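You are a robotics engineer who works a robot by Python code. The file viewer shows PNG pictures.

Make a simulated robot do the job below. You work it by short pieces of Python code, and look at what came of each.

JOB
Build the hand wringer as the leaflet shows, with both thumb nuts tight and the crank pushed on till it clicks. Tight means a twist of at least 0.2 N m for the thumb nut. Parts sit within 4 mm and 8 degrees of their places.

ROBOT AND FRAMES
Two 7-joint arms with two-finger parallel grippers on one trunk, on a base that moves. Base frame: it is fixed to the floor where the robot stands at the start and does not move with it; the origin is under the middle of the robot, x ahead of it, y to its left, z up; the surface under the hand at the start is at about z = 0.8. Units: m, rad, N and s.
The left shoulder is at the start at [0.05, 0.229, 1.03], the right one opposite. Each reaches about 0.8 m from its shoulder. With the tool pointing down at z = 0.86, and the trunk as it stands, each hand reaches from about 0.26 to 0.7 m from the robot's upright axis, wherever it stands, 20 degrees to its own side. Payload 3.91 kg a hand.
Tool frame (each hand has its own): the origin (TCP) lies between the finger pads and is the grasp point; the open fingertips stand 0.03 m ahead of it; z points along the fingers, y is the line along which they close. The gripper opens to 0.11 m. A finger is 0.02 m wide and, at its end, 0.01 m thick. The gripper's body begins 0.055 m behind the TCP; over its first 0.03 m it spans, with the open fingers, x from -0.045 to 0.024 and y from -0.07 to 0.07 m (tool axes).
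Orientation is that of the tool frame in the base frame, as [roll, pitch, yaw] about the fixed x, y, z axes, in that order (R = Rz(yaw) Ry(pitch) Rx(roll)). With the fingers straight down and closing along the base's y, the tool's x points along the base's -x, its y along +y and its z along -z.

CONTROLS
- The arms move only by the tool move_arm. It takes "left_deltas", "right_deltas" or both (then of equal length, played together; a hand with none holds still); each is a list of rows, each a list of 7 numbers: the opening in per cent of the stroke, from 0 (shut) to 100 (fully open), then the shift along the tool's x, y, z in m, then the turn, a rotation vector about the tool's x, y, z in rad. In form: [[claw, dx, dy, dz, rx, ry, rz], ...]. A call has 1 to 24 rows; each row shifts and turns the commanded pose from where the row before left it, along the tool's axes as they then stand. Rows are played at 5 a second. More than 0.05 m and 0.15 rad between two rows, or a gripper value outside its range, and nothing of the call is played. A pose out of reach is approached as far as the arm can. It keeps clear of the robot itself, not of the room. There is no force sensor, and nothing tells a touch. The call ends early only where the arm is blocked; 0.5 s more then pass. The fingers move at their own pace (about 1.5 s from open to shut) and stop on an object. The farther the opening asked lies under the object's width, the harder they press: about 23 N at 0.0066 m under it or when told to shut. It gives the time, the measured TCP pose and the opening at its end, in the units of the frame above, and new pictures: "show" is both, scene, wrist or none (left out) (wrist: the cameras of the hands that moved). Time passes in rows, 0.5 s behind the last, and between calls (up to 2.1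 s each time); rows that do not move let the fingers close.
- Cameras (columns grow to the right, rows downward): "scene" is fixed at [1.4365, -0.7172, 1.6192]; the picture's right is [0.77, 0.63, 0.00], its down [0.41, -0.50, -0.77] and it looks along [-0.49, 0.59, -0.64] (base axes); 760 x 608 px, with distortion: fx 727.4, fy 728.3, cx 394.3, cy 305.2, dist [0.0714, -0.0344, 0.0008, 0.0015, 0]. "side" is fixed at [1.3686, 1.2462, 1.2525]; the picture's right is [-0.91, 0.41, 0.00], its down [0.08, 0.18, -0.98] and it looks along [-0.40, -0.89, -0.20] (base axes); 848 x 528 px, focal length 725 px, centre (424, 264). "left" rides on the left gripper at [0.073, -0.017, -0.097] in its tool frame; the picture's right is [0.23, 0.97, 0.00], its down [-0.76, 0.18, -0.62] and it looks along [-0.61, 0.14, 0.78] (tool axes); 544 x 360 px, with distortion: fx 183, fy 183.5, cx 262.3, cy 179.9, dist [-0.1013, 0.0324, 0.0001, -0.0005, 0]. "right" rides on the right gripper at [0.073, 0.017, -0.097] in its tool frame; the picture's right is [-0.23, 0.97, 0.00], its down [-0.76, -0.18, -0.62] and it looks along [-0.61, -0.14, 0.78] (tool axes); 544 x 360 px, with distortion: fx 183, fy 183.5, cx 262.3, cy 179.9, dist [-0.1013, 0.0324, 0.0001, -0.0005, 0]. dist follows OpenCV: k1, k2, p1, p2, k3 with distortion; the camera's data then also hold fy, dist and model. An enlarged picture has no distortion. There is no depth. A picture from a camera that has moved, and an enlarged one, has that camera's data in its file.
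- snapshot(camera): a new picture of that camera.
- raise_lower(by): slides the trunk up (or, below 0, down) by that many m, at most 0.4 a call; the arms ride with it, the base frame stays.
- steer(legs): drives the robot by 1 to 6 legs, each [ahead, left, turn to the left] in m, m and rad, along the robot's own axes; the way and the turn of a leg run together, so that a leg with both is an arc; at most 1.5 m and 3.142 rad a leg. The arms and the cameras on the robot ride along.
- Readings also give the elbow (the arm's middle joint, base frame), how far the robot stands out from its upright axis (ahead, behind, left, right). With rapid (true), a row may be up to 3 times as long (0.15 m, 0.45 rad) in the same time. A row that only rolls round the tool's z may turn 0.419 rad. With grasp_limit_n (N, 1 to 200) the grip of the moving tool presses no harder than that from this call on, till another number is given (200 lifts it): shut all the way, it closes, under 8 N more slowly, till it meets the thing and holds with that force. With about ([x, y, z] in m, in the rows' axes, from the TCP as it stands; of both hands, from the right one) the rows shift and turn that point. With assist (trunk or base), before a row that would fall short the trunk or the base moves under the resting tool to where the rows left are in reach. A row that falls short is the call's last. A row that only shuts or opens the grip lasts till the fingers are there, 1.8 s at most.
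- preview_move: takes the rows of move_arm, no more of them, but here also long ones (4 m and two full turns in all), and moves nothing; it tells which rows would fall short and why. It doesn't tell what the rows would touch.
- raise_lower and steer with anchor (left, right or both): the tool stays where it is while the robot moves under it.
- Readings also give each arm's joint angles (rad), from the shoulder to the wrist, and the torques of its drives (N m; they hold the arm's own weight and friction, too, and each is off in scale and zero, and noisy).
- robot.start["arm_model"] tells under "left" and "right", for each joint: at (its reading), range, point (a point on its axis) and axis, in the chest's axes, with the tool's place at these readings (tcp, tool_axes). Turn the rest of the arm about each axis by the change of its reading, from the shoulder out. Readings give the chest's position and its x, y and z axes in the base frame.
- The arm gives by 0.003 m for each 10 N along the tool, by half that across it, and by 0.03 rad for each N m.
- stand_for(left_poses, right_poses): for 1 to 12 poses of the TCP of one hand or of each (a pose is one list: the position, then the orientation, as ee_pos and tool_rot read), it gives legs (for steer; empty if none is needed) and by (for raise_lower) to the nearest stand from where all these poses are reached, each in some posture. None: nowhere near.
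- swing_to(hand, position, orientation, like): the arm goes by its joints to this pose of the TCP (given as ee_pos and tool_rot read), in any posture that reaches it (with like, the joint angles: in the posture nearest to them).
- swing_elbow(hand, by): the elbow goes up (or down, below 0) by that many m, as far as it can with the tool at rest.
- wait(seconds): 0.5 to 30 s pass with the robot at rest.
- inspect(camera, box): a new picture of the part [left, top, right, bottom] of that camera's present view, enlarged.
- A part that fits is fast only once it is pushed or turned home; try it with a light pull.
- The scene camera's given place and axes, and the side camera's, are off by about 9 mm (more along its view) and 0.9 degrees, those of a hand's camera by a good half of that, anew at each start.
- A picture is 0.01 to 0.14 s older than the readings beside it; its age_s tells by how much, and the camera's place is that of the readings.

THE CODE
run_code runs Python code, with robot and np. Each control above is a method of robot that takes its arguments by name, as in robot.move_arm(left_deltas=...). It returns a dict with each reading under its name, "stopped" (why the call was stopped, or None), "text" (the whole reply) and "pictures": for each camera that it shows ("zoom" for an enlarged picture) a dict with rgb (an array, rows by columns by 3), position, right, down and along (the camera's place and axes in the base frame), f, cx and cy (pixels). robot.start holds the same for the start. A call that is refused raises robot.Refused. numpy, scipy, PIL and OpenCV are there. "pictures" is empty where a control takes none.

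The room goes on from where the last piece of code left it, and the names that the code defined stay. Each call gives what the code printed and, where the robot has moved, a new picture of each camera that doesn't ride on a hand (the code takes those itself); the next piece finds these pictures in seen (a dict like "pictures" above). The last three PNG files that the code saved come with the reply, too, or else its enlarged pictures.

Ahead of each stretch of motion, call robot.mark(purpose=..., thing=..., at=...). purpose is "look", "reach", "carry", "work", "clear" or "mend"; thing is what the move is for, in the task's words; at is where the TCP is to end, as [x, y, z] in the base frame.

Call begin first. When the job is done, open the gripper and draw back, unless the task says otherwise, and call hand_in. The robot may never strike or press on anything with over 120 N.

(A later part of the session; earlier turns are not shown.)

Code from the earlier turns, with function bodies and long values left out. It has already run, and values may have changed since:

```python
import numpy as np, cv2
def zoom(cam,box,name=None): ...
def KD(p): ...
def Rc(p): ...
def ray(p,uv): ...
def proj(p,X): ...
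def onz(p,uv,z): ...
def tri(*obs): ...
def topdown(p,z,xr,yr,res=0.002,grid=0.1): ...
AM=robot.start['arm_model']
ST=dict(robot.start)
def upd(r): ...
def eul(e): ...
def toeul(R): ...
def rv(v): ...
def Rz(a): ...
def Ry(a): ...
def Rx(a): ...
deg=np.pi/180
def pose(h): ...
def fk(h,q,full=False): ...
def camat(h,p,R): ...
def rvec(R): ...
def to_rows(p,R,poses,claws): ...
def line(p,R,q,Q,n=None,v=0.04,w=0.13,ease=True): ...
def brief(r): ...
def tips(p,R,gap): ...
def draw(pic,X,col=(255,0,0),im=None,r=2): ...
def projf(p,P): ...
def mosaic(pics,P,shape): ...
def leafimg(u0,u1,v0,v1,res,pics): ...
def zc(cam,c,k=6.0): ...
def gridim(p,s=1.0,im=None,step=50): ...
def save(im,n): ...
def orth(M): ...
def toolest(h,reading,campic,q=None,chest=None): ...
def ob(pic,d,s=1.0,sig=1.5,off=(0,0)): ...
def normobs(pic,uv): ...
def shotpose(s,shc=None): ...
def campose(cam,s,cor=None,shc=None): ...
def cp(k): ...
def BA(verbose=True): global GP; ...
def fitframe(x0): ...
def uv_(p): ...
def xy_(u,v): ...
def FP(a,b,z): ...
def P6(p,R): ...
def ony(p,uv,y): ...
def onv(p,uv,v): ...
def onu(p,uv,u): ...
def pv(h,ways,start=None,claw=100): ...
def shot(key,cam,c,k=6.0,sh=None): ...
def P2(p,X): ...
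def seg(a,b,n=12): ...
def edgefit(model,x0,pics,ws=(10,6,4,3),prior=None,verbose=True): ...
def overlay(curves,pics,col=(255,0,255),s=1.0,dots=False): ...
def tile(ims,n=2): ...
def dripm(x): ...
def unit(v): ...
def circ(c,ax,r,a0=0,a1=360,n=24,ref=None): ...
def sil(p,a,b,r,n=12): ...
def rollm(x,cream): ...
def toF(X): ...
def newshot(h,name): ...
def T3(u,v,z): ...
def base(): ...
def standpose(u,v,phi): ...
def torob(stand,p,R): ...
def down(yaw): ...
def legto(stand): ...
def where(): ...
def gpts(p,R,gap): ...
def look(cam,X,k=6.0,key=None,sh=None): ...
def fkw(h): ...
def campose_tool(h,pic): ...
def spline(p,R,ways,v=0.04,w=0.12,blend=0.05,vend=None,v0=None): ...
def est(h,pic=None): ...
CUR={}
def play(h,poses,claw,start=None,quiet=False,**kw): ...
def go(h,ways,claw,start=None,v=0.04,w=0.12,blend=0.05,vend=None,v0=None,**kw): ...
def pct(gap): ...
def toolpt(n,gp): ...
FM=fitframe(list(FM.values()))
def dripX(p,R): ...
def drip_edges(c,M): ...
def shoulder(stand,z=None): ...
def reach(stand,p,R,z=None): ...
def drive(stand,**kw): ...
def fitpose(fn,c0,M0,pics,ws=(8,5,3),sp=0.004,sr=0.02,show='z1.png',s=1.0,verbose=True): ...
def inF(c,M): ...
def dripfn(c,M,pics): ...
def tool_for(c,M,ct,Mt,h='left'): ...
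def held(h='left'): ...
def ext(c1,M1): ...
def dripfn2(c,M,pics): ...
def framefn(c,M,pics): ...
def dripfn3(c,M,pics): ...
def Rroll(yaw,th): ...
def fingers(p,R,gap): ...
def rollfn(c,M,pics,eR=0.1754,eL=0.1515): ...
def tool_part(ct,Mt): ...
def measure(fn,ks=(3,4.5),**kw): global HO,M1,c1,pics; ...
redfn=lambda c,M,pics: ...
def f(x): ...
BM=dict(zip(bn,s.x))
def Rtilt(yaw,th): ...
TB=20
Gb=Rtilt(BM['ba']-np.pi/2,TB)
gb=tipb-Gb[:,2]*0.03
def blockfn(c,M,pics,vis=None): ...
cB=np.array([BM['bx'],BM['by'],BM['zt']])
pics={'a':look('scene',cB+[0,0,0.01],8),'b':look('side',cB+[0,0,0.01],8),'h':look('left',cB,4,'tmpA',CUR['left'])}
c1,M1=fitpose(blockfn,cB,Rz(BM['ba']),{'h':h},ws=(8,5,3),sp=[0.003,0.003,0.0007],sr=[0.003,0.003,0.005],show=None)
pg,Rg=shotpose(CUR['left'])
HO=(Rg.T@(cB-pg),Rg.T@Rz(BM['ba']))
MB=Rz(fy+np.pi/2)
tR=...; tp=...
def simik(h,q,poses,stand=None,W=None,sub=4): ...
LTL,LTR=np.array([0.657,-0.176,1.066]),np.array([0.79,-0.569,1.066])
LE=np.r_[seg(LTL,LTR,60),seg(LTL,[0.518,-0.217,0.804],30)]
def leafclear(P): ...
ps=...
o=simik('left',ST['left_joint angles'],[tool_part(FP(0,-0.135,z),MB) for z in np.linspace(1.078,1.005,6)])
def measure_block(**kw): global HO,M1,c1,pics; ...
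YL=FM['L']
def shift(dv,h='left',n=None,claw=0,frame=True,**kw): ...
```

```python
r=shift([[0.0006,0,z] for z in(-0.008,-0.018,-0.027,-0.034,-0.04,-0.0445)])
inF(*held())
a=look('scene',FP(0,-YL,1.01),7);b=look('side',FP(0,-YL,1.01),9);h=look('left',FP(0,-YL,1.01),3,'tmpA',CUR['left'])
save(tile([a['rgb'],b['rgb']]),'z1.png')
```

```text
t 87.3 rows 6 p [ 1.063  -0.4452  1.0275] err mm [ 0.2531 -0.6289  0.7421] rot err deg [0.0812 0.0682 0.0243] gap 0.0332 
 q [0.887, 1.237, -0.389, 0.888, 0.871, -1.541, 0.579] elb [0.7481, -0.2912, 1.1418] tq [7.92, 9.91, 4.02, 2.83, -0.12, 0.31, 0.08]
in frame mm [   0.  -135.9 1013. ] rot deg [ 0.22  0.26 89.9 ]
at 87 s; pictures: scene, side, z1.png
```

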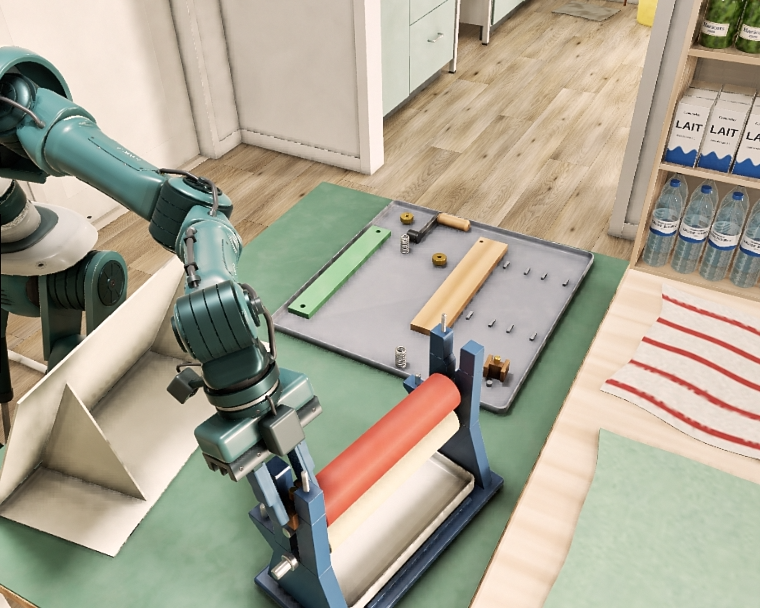

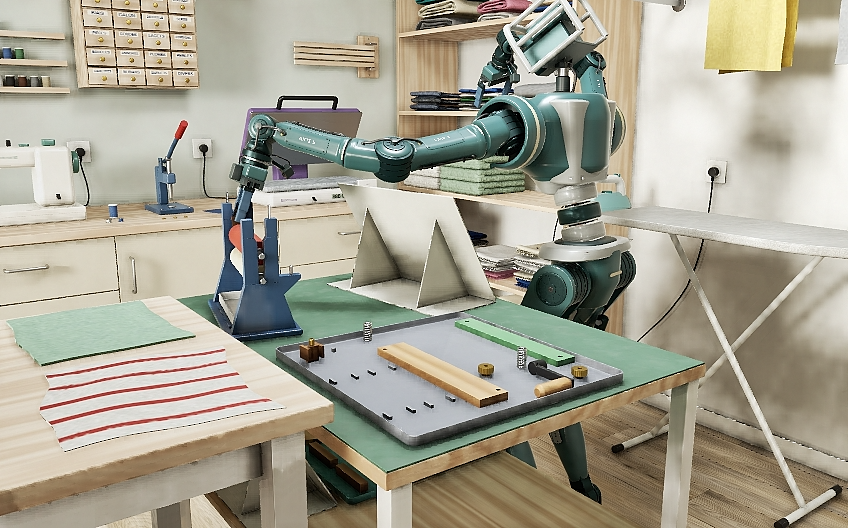

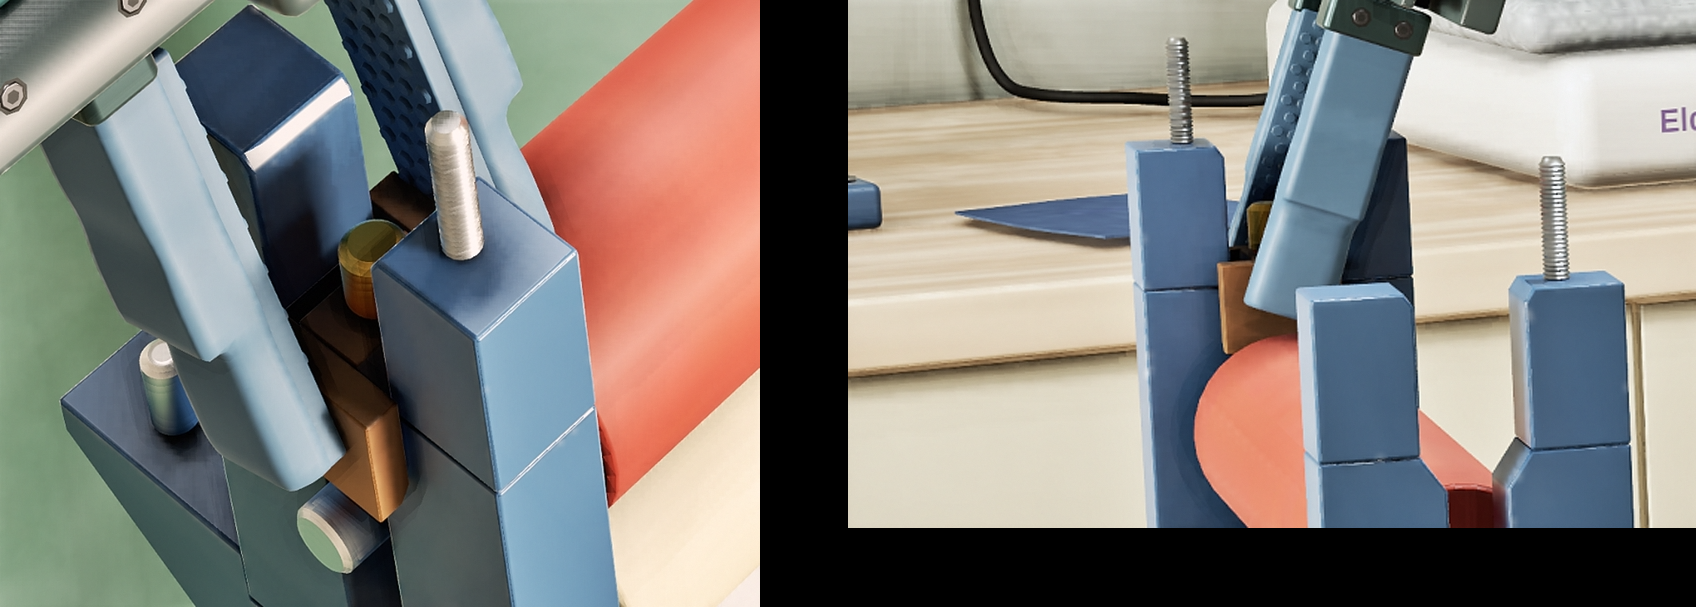

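```python
robot.mark(purpose='clear',thing='bearing block',at=FP(-0.04,-YL,1.11).tolist())
p,R=shotpose(CUR['left'])
r=play('left',[(p,R)],pct(0.042))
cs=FP(0,-YL,1.005)
pics={'a':look('scene',FP(0,-YL,1.0),7),'b':look('side',FP(0,-YL,1.0),9)}
save(tile(overlay(blockfn(cs,MB,pics),pics,dots=True).values()),'z1.png')
cA=np.array([BM['ax'],BM['ay'],BM['zt']])
Ga=Rtilt(8*deg,35);ga=cA+[0,0,0.0015]-Ga@[0.01,0,0.03]
Dm=Rz(BM['ba']-BM['aa']);Gs=Dm@Ga;gs=cB+Dm@(ga-cA)
print(reach(base(),ga,Ga),reach(base(),gs,Gs))
def check(ways,h='left',q=None,start=None,stand=None,**kw):
    p,R=start or shotpose(CUR[h]);ps=spline(p,R,ways,v=0.02,w=0.07,**kw)
    o=simik(h,q if q is not None else ST[h+'_joint angles'],ps,stand);Q=np.array([a[0] for a in o]);lim=np.array(AM[h]['range'])
    print('leaf clear',min(leafclear(a[1]) for a in o),'ik err',round(max(a[2] for a in o),4),'limit margin',np.minimum(Q-lim[:,0],lim[:,1]-Q).min(0).round(2),'end q',Q[-1].round(2),'elbow',o[-1][1][3].round(3))
    return o
wayA=[(p-R[:,2]*0.075,R),(FP(-0.075,-0.07,1.125),Rtilt(0,24)),(FP(-0.1,0.22,1.125),Ga),(ga-Ga[:,2]*0.10,Ga),(ga-Ga[:,2]*0.025,Ga)]
o=check(wayA+[(ga,Ga),(ga+[0,0,0.02],Ga),(gs+[0,0,0.02],Gs),(gs,Gs),(gs-Gs[:,2]*0.04,Gs),(gb-Gb[:,2]*0.04,Gb),(gb,Gb)],blend=0.01)
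```

```text
t 87.8 rows 1 p [ 1.0631 -0.4451  1.0273] err mm [ 0.109   0.0396 -0.2097] rot err deg [ 0.1933 -0.2145 -0.0709] gap 0.042 
 q [0.881, 1.239, -0.389, 0.894, 0.869, -1.539, 0.581] elb [0.7541, -0.2915, 1.1384] tq [8.55, 8.76, 4.14, 2.27, -0.09, 0.17, 0.02]
0.591 0.481
leaf clear 0.029 ik err 0.0001 limit margin [0.99 0.17 0.36 0.64 0.87 0.28 1.65] end q [ 1.96  2.17 -2.15  0.7   1.99 -1.14 -1.35] elbow [ 0.632 -0.081  1.123]
at 88 s; pictures: scene, side, z1.png
```

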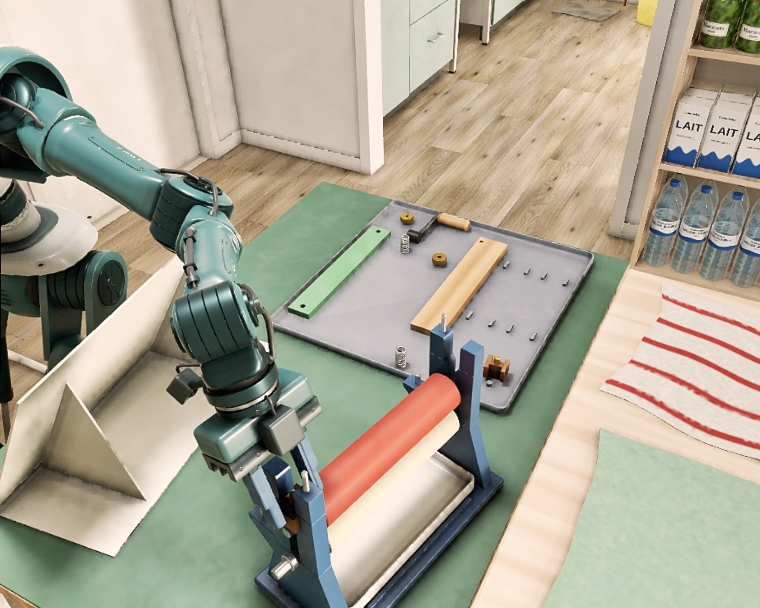

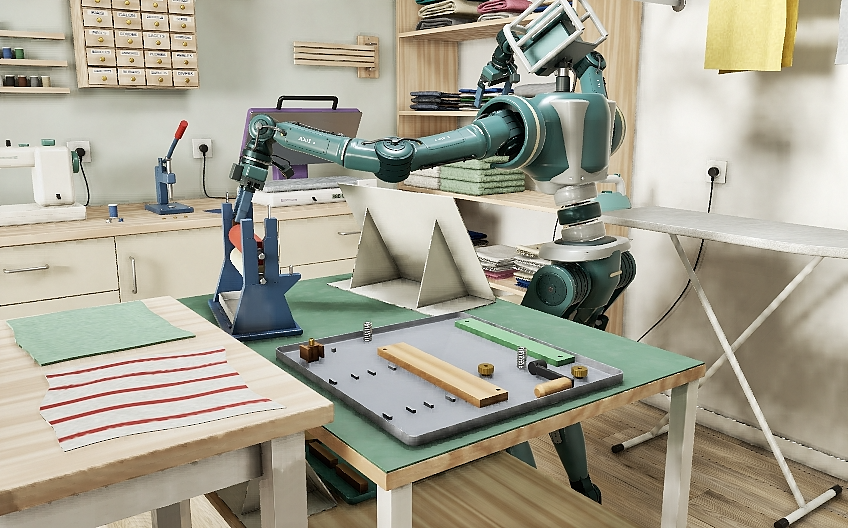

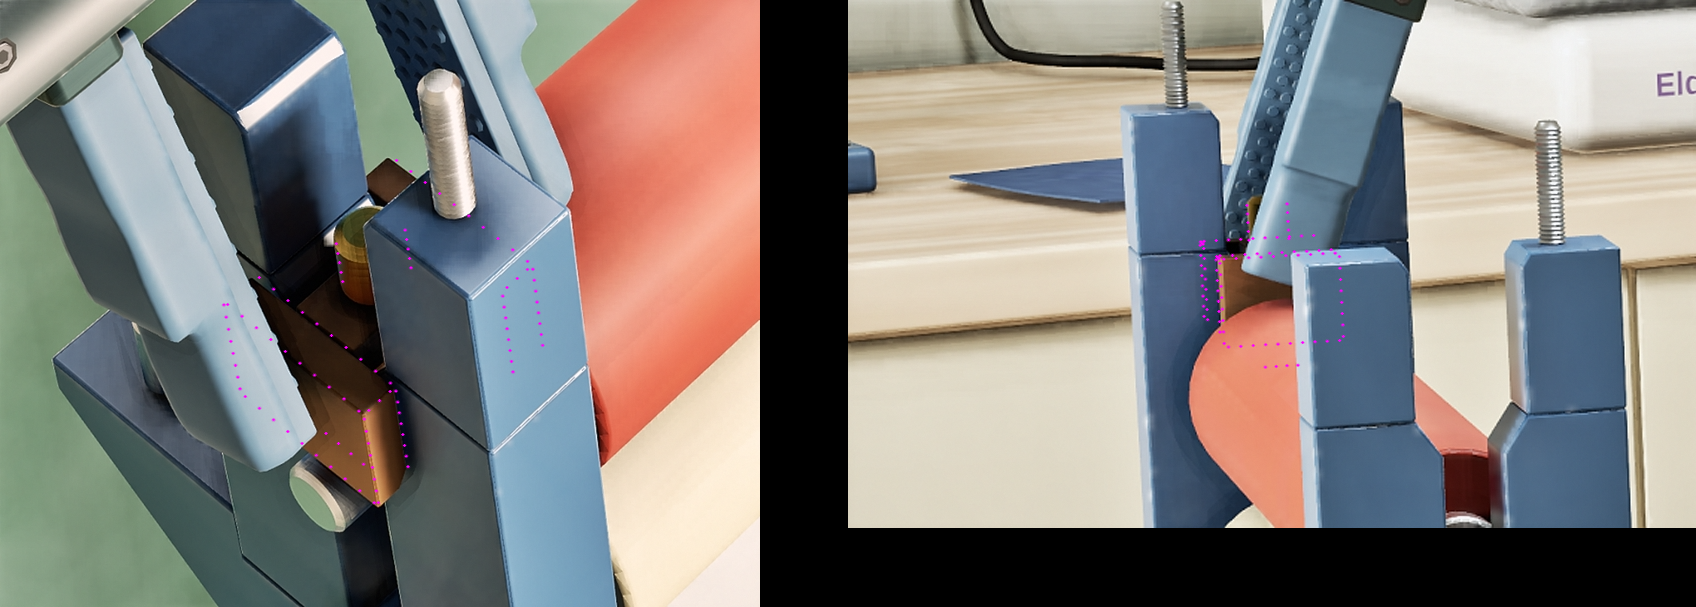

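```python
robot.mark(purpose='reach',thing='bearing block',at=ga.tolist())
p,R=shotpose(CUR['left'])
ps=spline(p,R,wayA,blend=[0.03,0.06,0.07,0.04],v=0.045,vend=[0.6,0.3,0.15])
r=play('left',ps,[pct(0.042)]*5+[pct(0.022)]*(len(ps)-5))
def lookblock(c0,M0,use='abh'):
    global pics
    p,R=shotpose(CUR['left'])
    pics={'a':look('scene',c0+[0,0,0.005],8),'b':look('side',c0+[0,0,0.005],10),'h':look('left',c0,4,'tmpA',CUR['left'])}
    c1,M1=fitpose(blockfn,c0,M0,{'h':pics['h']},ws=(10,6,4,3),sp=[0.003,0.003,0.0005],sr=[0.003,0.003,0.005],show=None,verbose=False);print('hand cam block offset, world',c1-c0,'in tool',R.T@(c1-p))
    save(tile(overlay(fingers(p,R,ST['left_finger_gap'])+blockfn(c0,M0,pics),pics).values()),'z1.png')
lookblock(cA,Rz(BM['aa']))
```

```text
t 91.8 rows 18 p [1.0084 0.0118 0.8854] err mm [ 0.2715  1.9076 -0.1038] rot err deg [ 0.0534  0.1531 -0.1441] gap 0.022 
 q [1.831, 2.178, -2.117, 0.827, 1.721, -0.621, -0.058] elb [0.6244, -0.071, 1.1394] tq [-5.78, -3.99, 4.56, -0.65, -0.1, 0.64, 0.15]
hand cam block offset, world [-0.0003 -0.0002  0.0004] in tool [ 0.0112 -0.002   0.0554]
at 92 s; pictures: scene, side, z1.png
```

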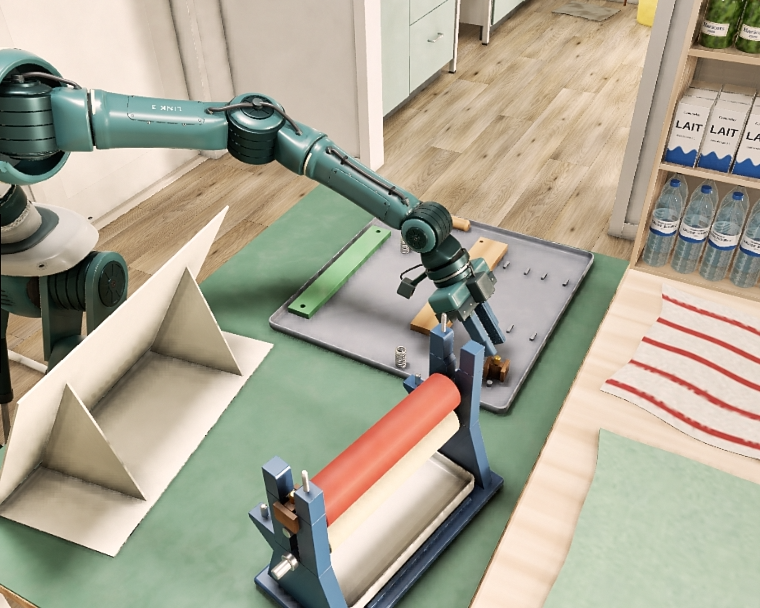

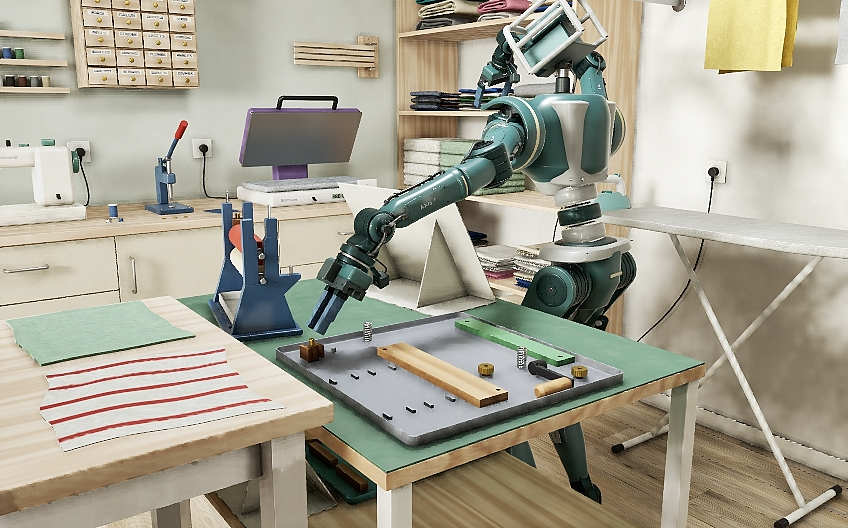

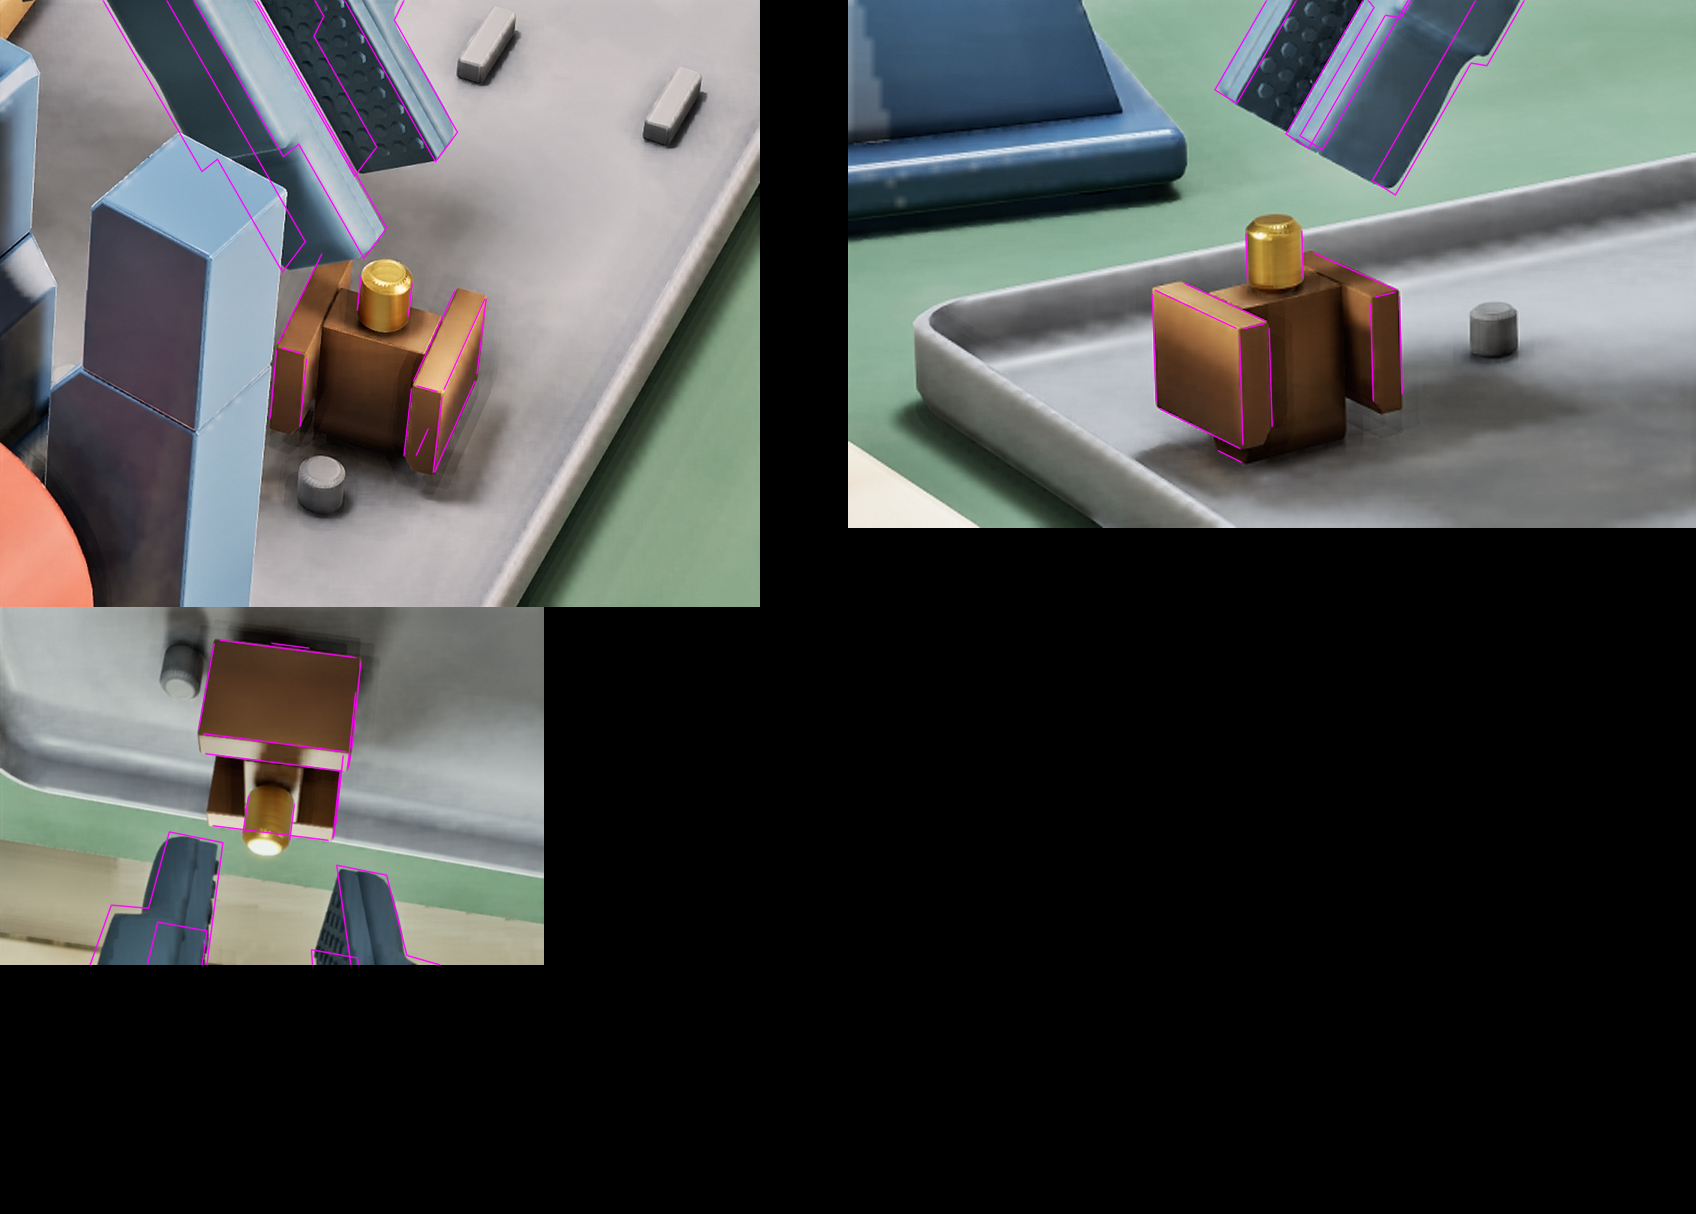

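```python
r=play('left',[(ga-Ga[:,2]*d,Ga) for d in(0.017,0.007,0.0)],pct(0.018))
p,R=shotpose(CUR['left']);e=R.T@(cA-p);print(e,'corner z',(p+R@[0.01,0,0.03])[2]-cA[2])
lookblock(cA,Rz(BM['aa']))
```

```text
t 92.8 rows 3 p [1.0231 0.011  0.8652] err mm [ 0.8073 -0.8607  0.1743] rot err deg [-0.2689 -0.1051  0.3379] gap 0.0178 
 q [2.056, 2.112, -2.243, 0.621, 1.747, -0.625, -0.19] elb [0.6469, -0.098, 1.1186] tq [-5.18, -8.32, 3.27, -0.37, 0.01, 0.49, 0.15]
[0.0115 0.0011 0.031 ] corner z 0.001684997733774951
hand cam block offset, world [-0.0006  0.0003  0.0008] in tool [0.0115 0.0015 0.03  ]
at 93 s; pictures: scene, side, z1.png
```

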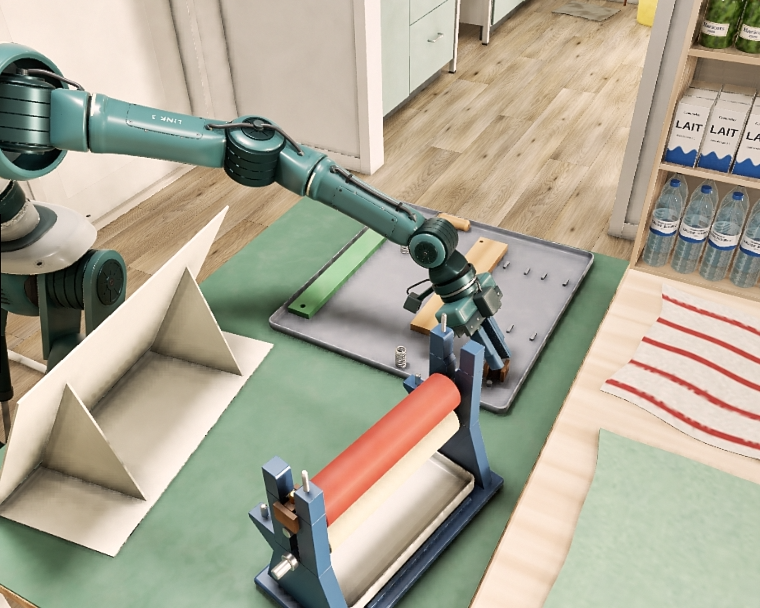

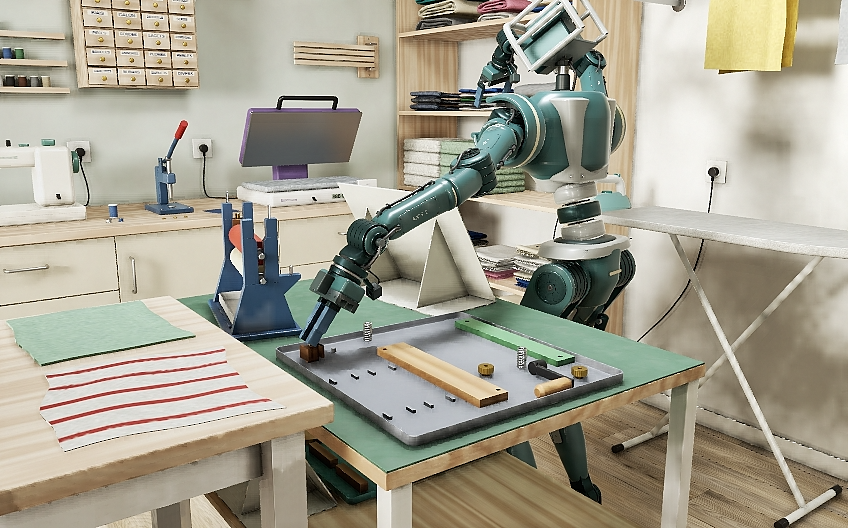

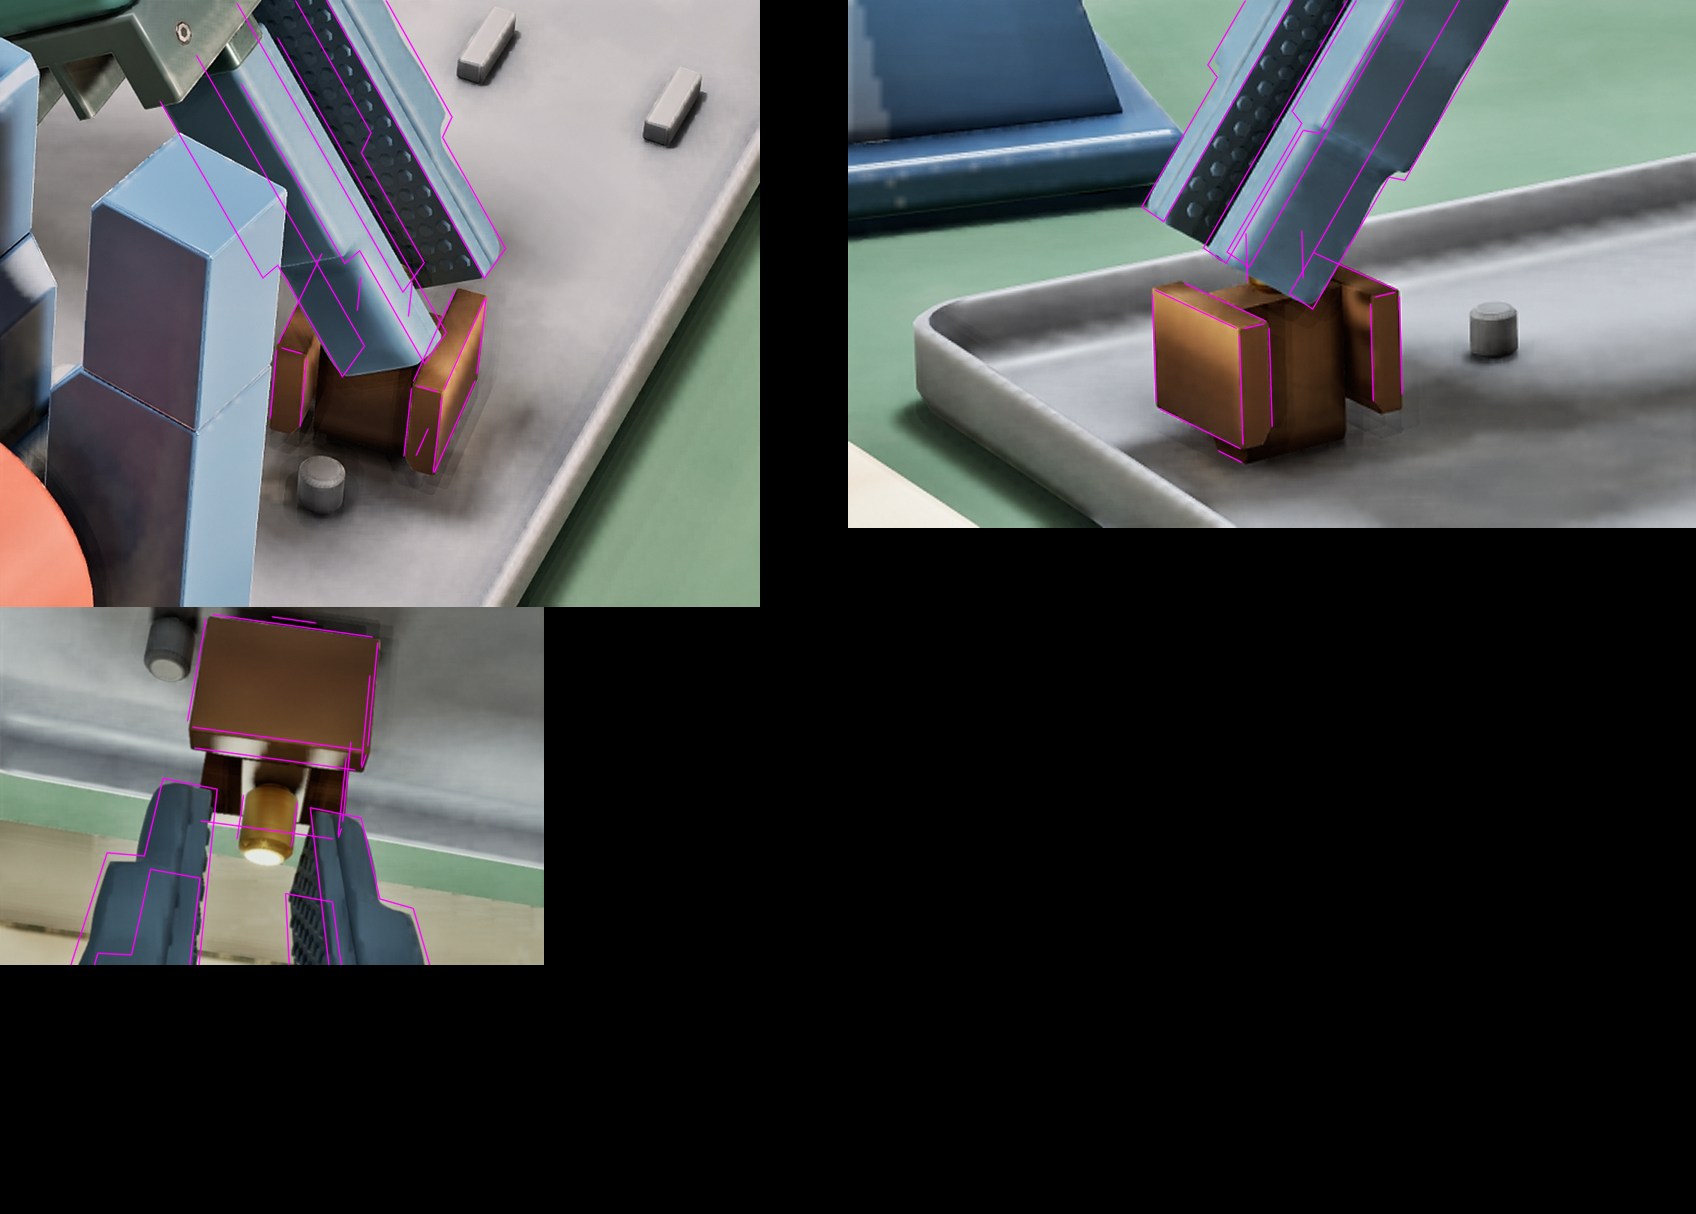

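```python
p,R=shotpose(CUR['left']);q=p+R[:,1]*0.0008
r=play('left',[(q,R),(q,R)],[pct(0.015),0])
pg,Rg=shotpose(CUR['left']);HO=(Rg.T@(cA-pg),Rg.T@Rz(BM['aa']));HO[0][1]=0;print(HO[0])
if 0.008<ST['left_finger_gap']<0.012:
    MS=Rz(BM['ba']);tp,tR=tool_part(cB+[0,0,0.007],MS)
    robot.mark(purpose='carry',thing='bearing block',at=tp.tolist())
    r=go('left',[(pg+[0,0,0.026],Rg),(tp+[0,0,0.02],tR),(tp,tR)],0,blend=0.012,v=0.03,v0=[0.3],vend=[0.4,0.2])
    c,M=held();pics={'b':look('side',c-[0,0,0.01],10),'h':look('left',c-[0,0,0.01],4,'tmpA',CUR['left'])}
    c1,M1=fitpose(blockfn,c,M,pics,ws=(10,6,4,3),sp=0.002,sr=0.03,s=1.0);print(c1-cB,rvec(M1@MS.T)/deg)
```

```text
t 93.6 rows 2 p [1.0225 0.0124 0.8657] err mm [-0.5576  0.649   0.5202] rot err deg [ 0.0966 -0.0091 -0.0234] gap 0.0085 
 q [2.053, 2.114, -2.239, 0.623, 1.747, -0.625, -0.192] elb [0.6465, -0.0946, 1.1209] tq [-4.46, -7.7, 3.32, -0.96, 0.1, 0.5, 0.11]
[0.0115 0.     0.0317]
t 95.3 rows 7 p [ 0.9352 -0.0544  0.8729] err mm [-0.8651 -1.9519  0.1636] rot err deg [ 0.0238 -0.1708 -0.4897] gap 0.0085 
 q [1.449, 2.248, -2.155, 1.473, 0.946, -0.588, 1.375] elb [0.6044, -0.0526, 1.2106] tq [-4.57, 1.26, 5.23, -1.99, -0.25, 0.09, 0.08]
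fit [ 0.0006  0.0005  0.0003  0.0004  0.017  -0.0039] 
 mad 0.51 n 155 sd [0.0496 0.0652 0.0463 3.4192 3.718  2.67  ]
[-0.0002 -0.0015  0.0075] [-0.5156  0.6392 -0.7115]
at 95 s; pictures: scene, side, z1.png
```

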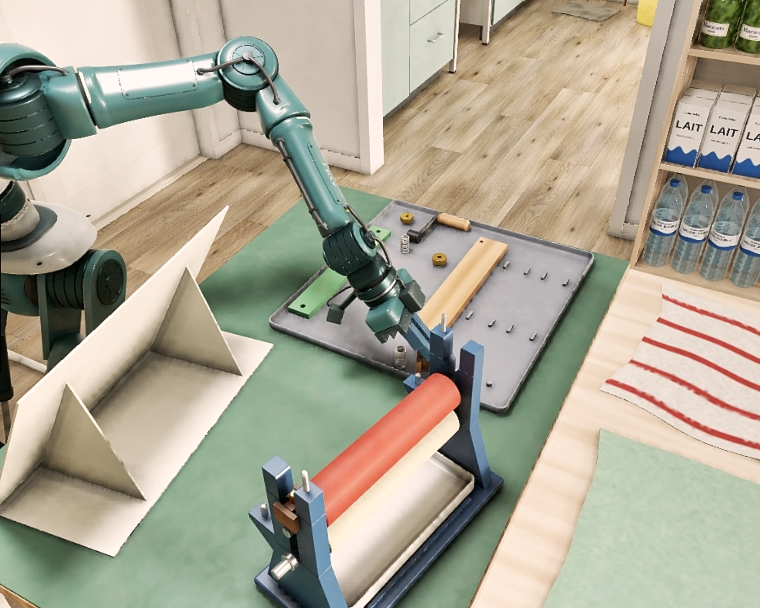

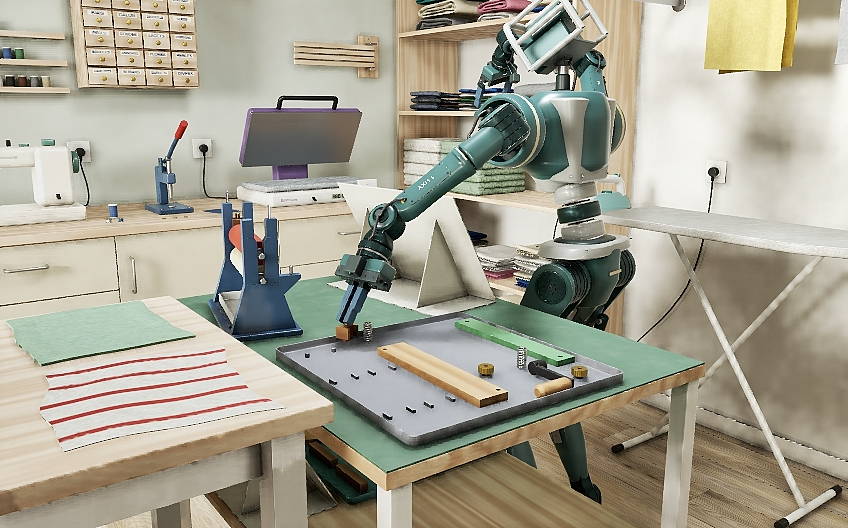

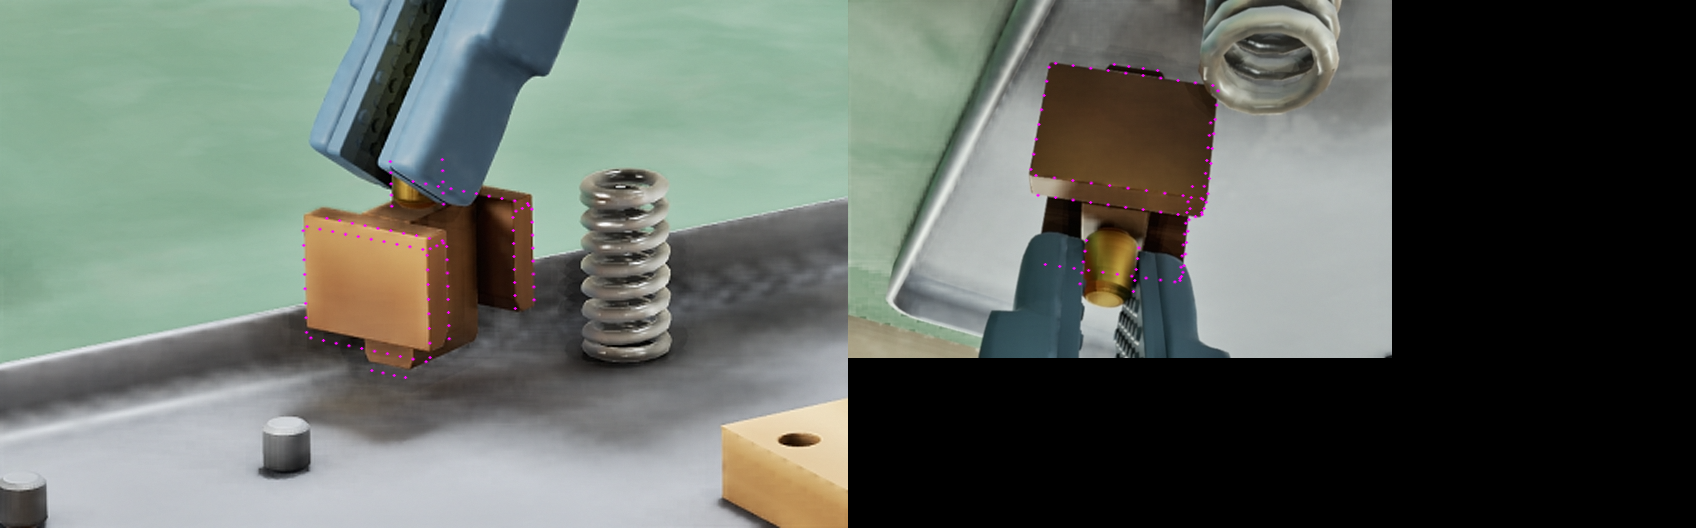

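```python
pics['a']=look('scene',c-[0,0,0.01],10)
pk={k:pics[k] for k in 'bh'}
c1,M1=fitpose(blockfn,c+[0,0,0.0012],M@rv([0,-0.05,0]),pk,ws=(10,8,5,3),sp=0.003,sr=0.08,show=None);print(c1-cB,rvec(MS.T@M1)/deg)
save(tile(overlay(blockfn(c1,M1,pics),pics,dots=True).values()),'z1.png')
```

```text
fit [-0.0001 -0.0002  0.0004  0.0076  0.0171 -0.0095] 
 mad 0.69 n 177 sd [0.0577 0.0687 0.0508 3.5299 3.7005 2.9408]
[-0.0008 -0.0022  0.0088] [ 0.364  -2.0401 -1.0185]
at 95 s; pictures: z1.png
```

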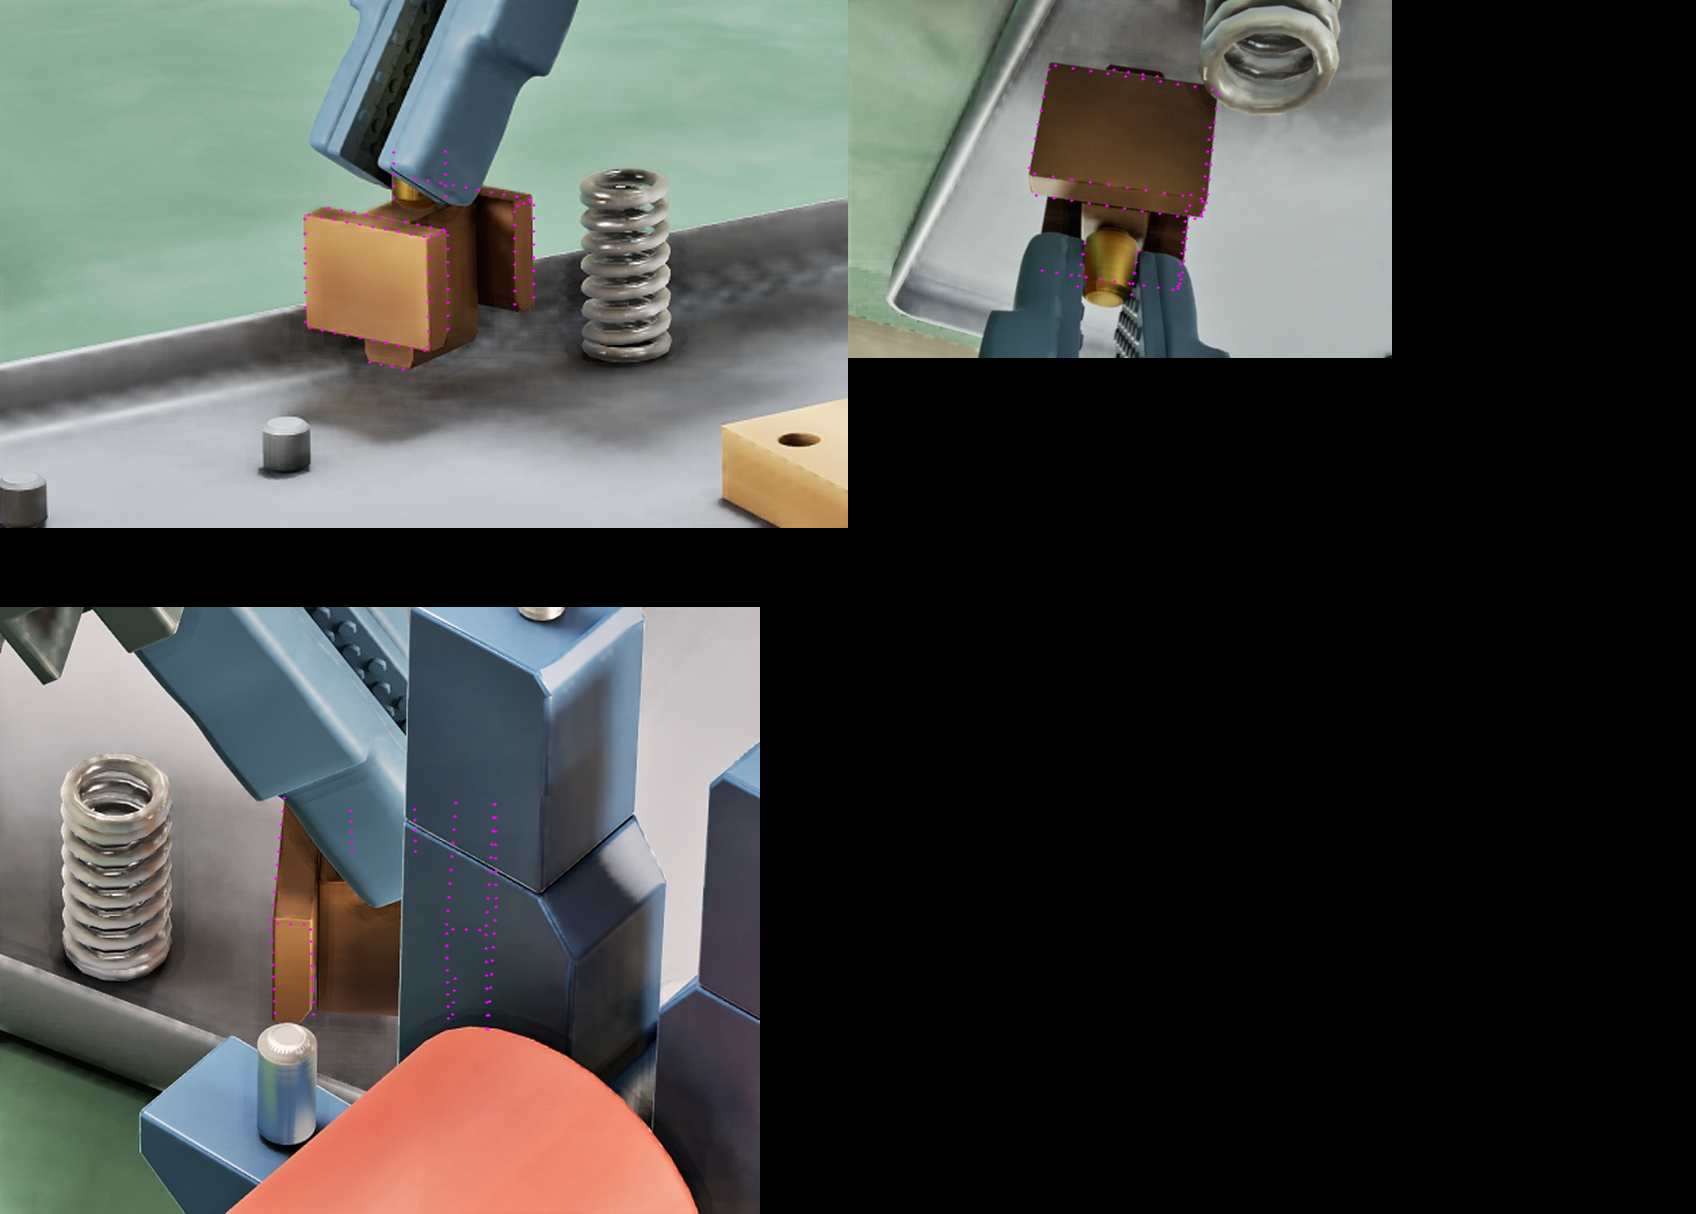

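```python
p,R=shotpose(CUR['left'])
ps=[(p+[0,0,z],R) for z in(-0.005,-0.008,-0.0095)]
r=play('left',ps+[ps[-1]],[0,0,0,pct(0.02)])
pics={'b':look('side',cB,10),'h':look('left',cB,4,'tmpA',CUR['left'])}
c2=c1.copy();c2[2]=cB[2];M2=Rz(BM['ba']-0.017)
c2,M2=fitpose(blockfn,c2,M2,pics,ws=(10,6,4,3),sp=[0.003,0.003,0.0003],sr=[0.003,0.003,0.05]);print(c2-cB,rvec(MS.T@M2)/deg)
```

```text
t 96.5 rows 4 p [ 0.9347 -0.0532  0.8639] err mm [-0.5308  1.1493  0.5145] rot err deg [0.2095 0.1309 0.1995] gap 0.02 
 q [1.475, 2.236, -2.192, 1.454, 0.923, -0.579, 1.398] elb [0.6061, -0.0564, 1.2065] tq [-4.06, 1.56, 5.11, -1.4, -0.25, 0.1, 0.09]
fit [ 0.0001  0.0012  0.0006 -0.0007  0.0118  0.006 ] 
 mad 0.66 n 180 sd [0.0531 0.0705 0.0496 2.3059 3.4332 2.8726]
[-0.0007 -0.001   0.0006] [-0.0324  0.6738 -0.6321]
at 97 s; pictures: scene, side, z1.png
```

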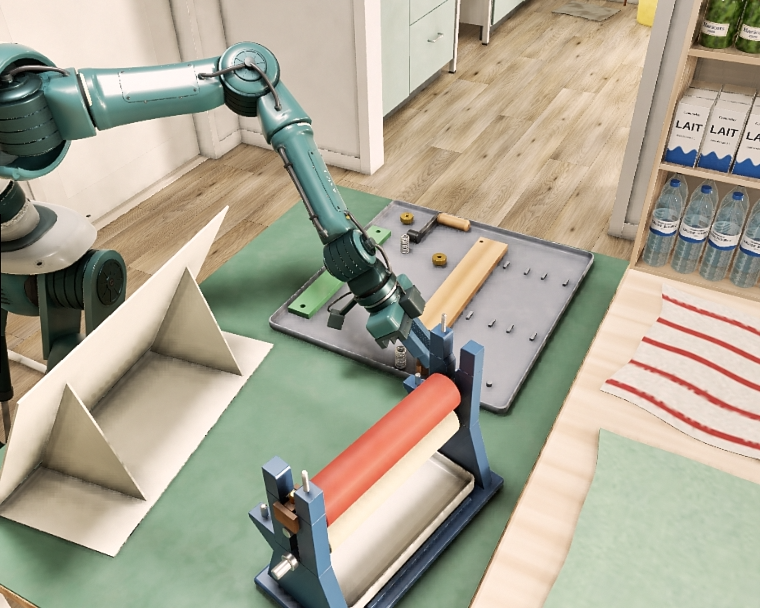

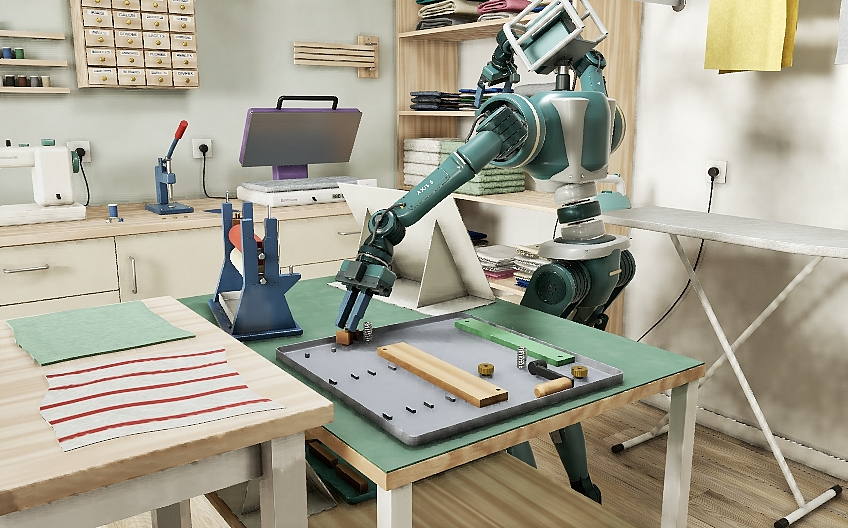

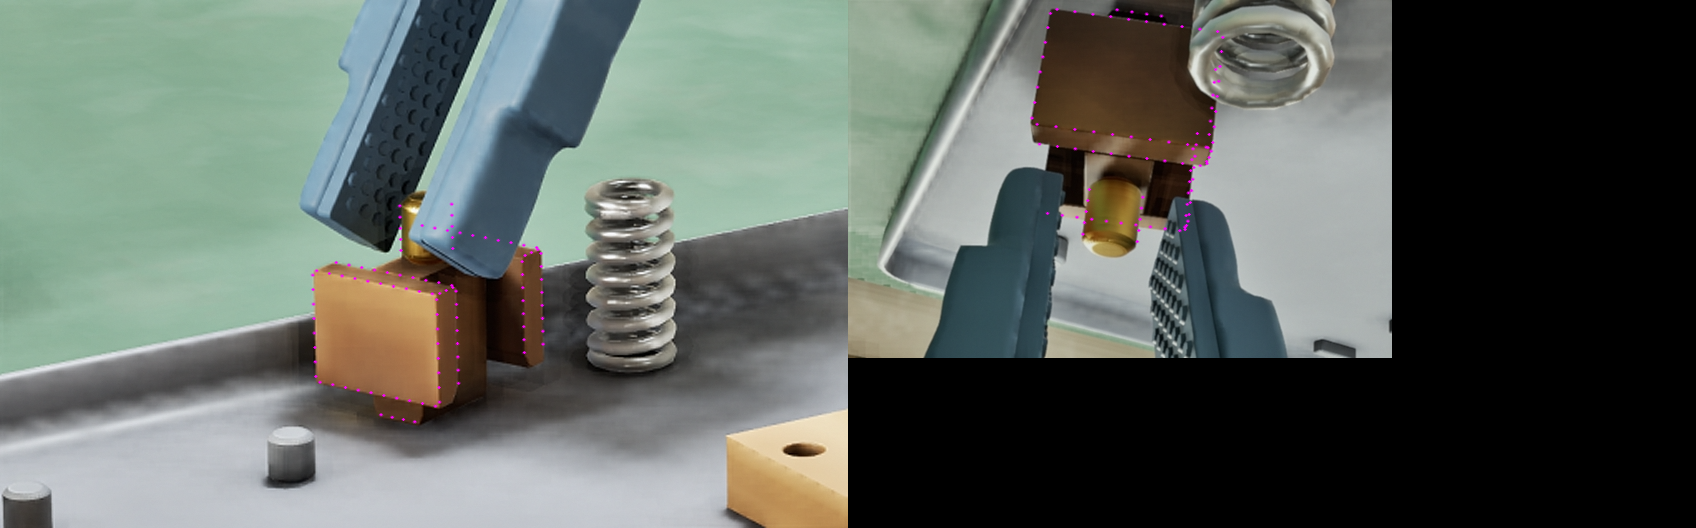

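```python
cB2=np.array([c2[0],c2[1],cB[2]]);aB=BM['ba']-0.011
Gb=Rtilt(aB-np.pi/2,TB);tipb=cB2+[0,0,-0.0105]+Rz(aB-np.pi/2)@[0.002,0,0];gb=tipb-Gb[:,2]*0.03
robot.mark(purpose='reach',thing='bearing block',at=gb.tolist())
p,R=shotpose(CUR['left'])
ways=[(p+[0,0,0.02],R),(gb-Gb[:,2]*0.036,Gb),(gb-Gb[:,2]*0.02,Gb)]
o=check(ways+[(gb,Gb)],blend=0.006)
ps=spline(p,R,ways,blend=0.006,v=0.02,w=0.14)
r=play('left',ps,np.minimum(np.linspace(pct(0.02),pct(0.08),len(ps)),pct(0.042)))
p,R=shotpose(CUR['left']);print(R.T@(tipb-p))
lookblock(cB2,Rz(aB))
```

```text
leaf clear 0.049 ik err 0.0 limit margin [1.   0.22 0.39 0.65 0.86 0.84 1.62] end q [ 1.97  2.16 -2.17  0.69  1.99 -1.14 -1.37] elbow [ 0.633 -0.083  1.127]
t 99.5 rows 13 p [ 0.9361 -0.0377  0.8688] err mm [ 1.4866 -0.6796 -0.9401] rot err deg [0.2004 0.063  0.0875] gap 0.0418 
 q [1.911, 2.18, -2.107, 0.726, 1.986, -1.161, -1.349] elb [0.6259, -0.0776, 1.1393] tq [-5.59, -5.48, 3.77, -0.2, 0.24, 0.12, 0.08]
[ 0.0008 -0.0009  0.0486]
hand cam block offset, world [0.0002 0.0001 0.0016] in tool [-0.0014 -0.0007  0.0365]
at 100 s; pictures: scene, side, z1.png
```

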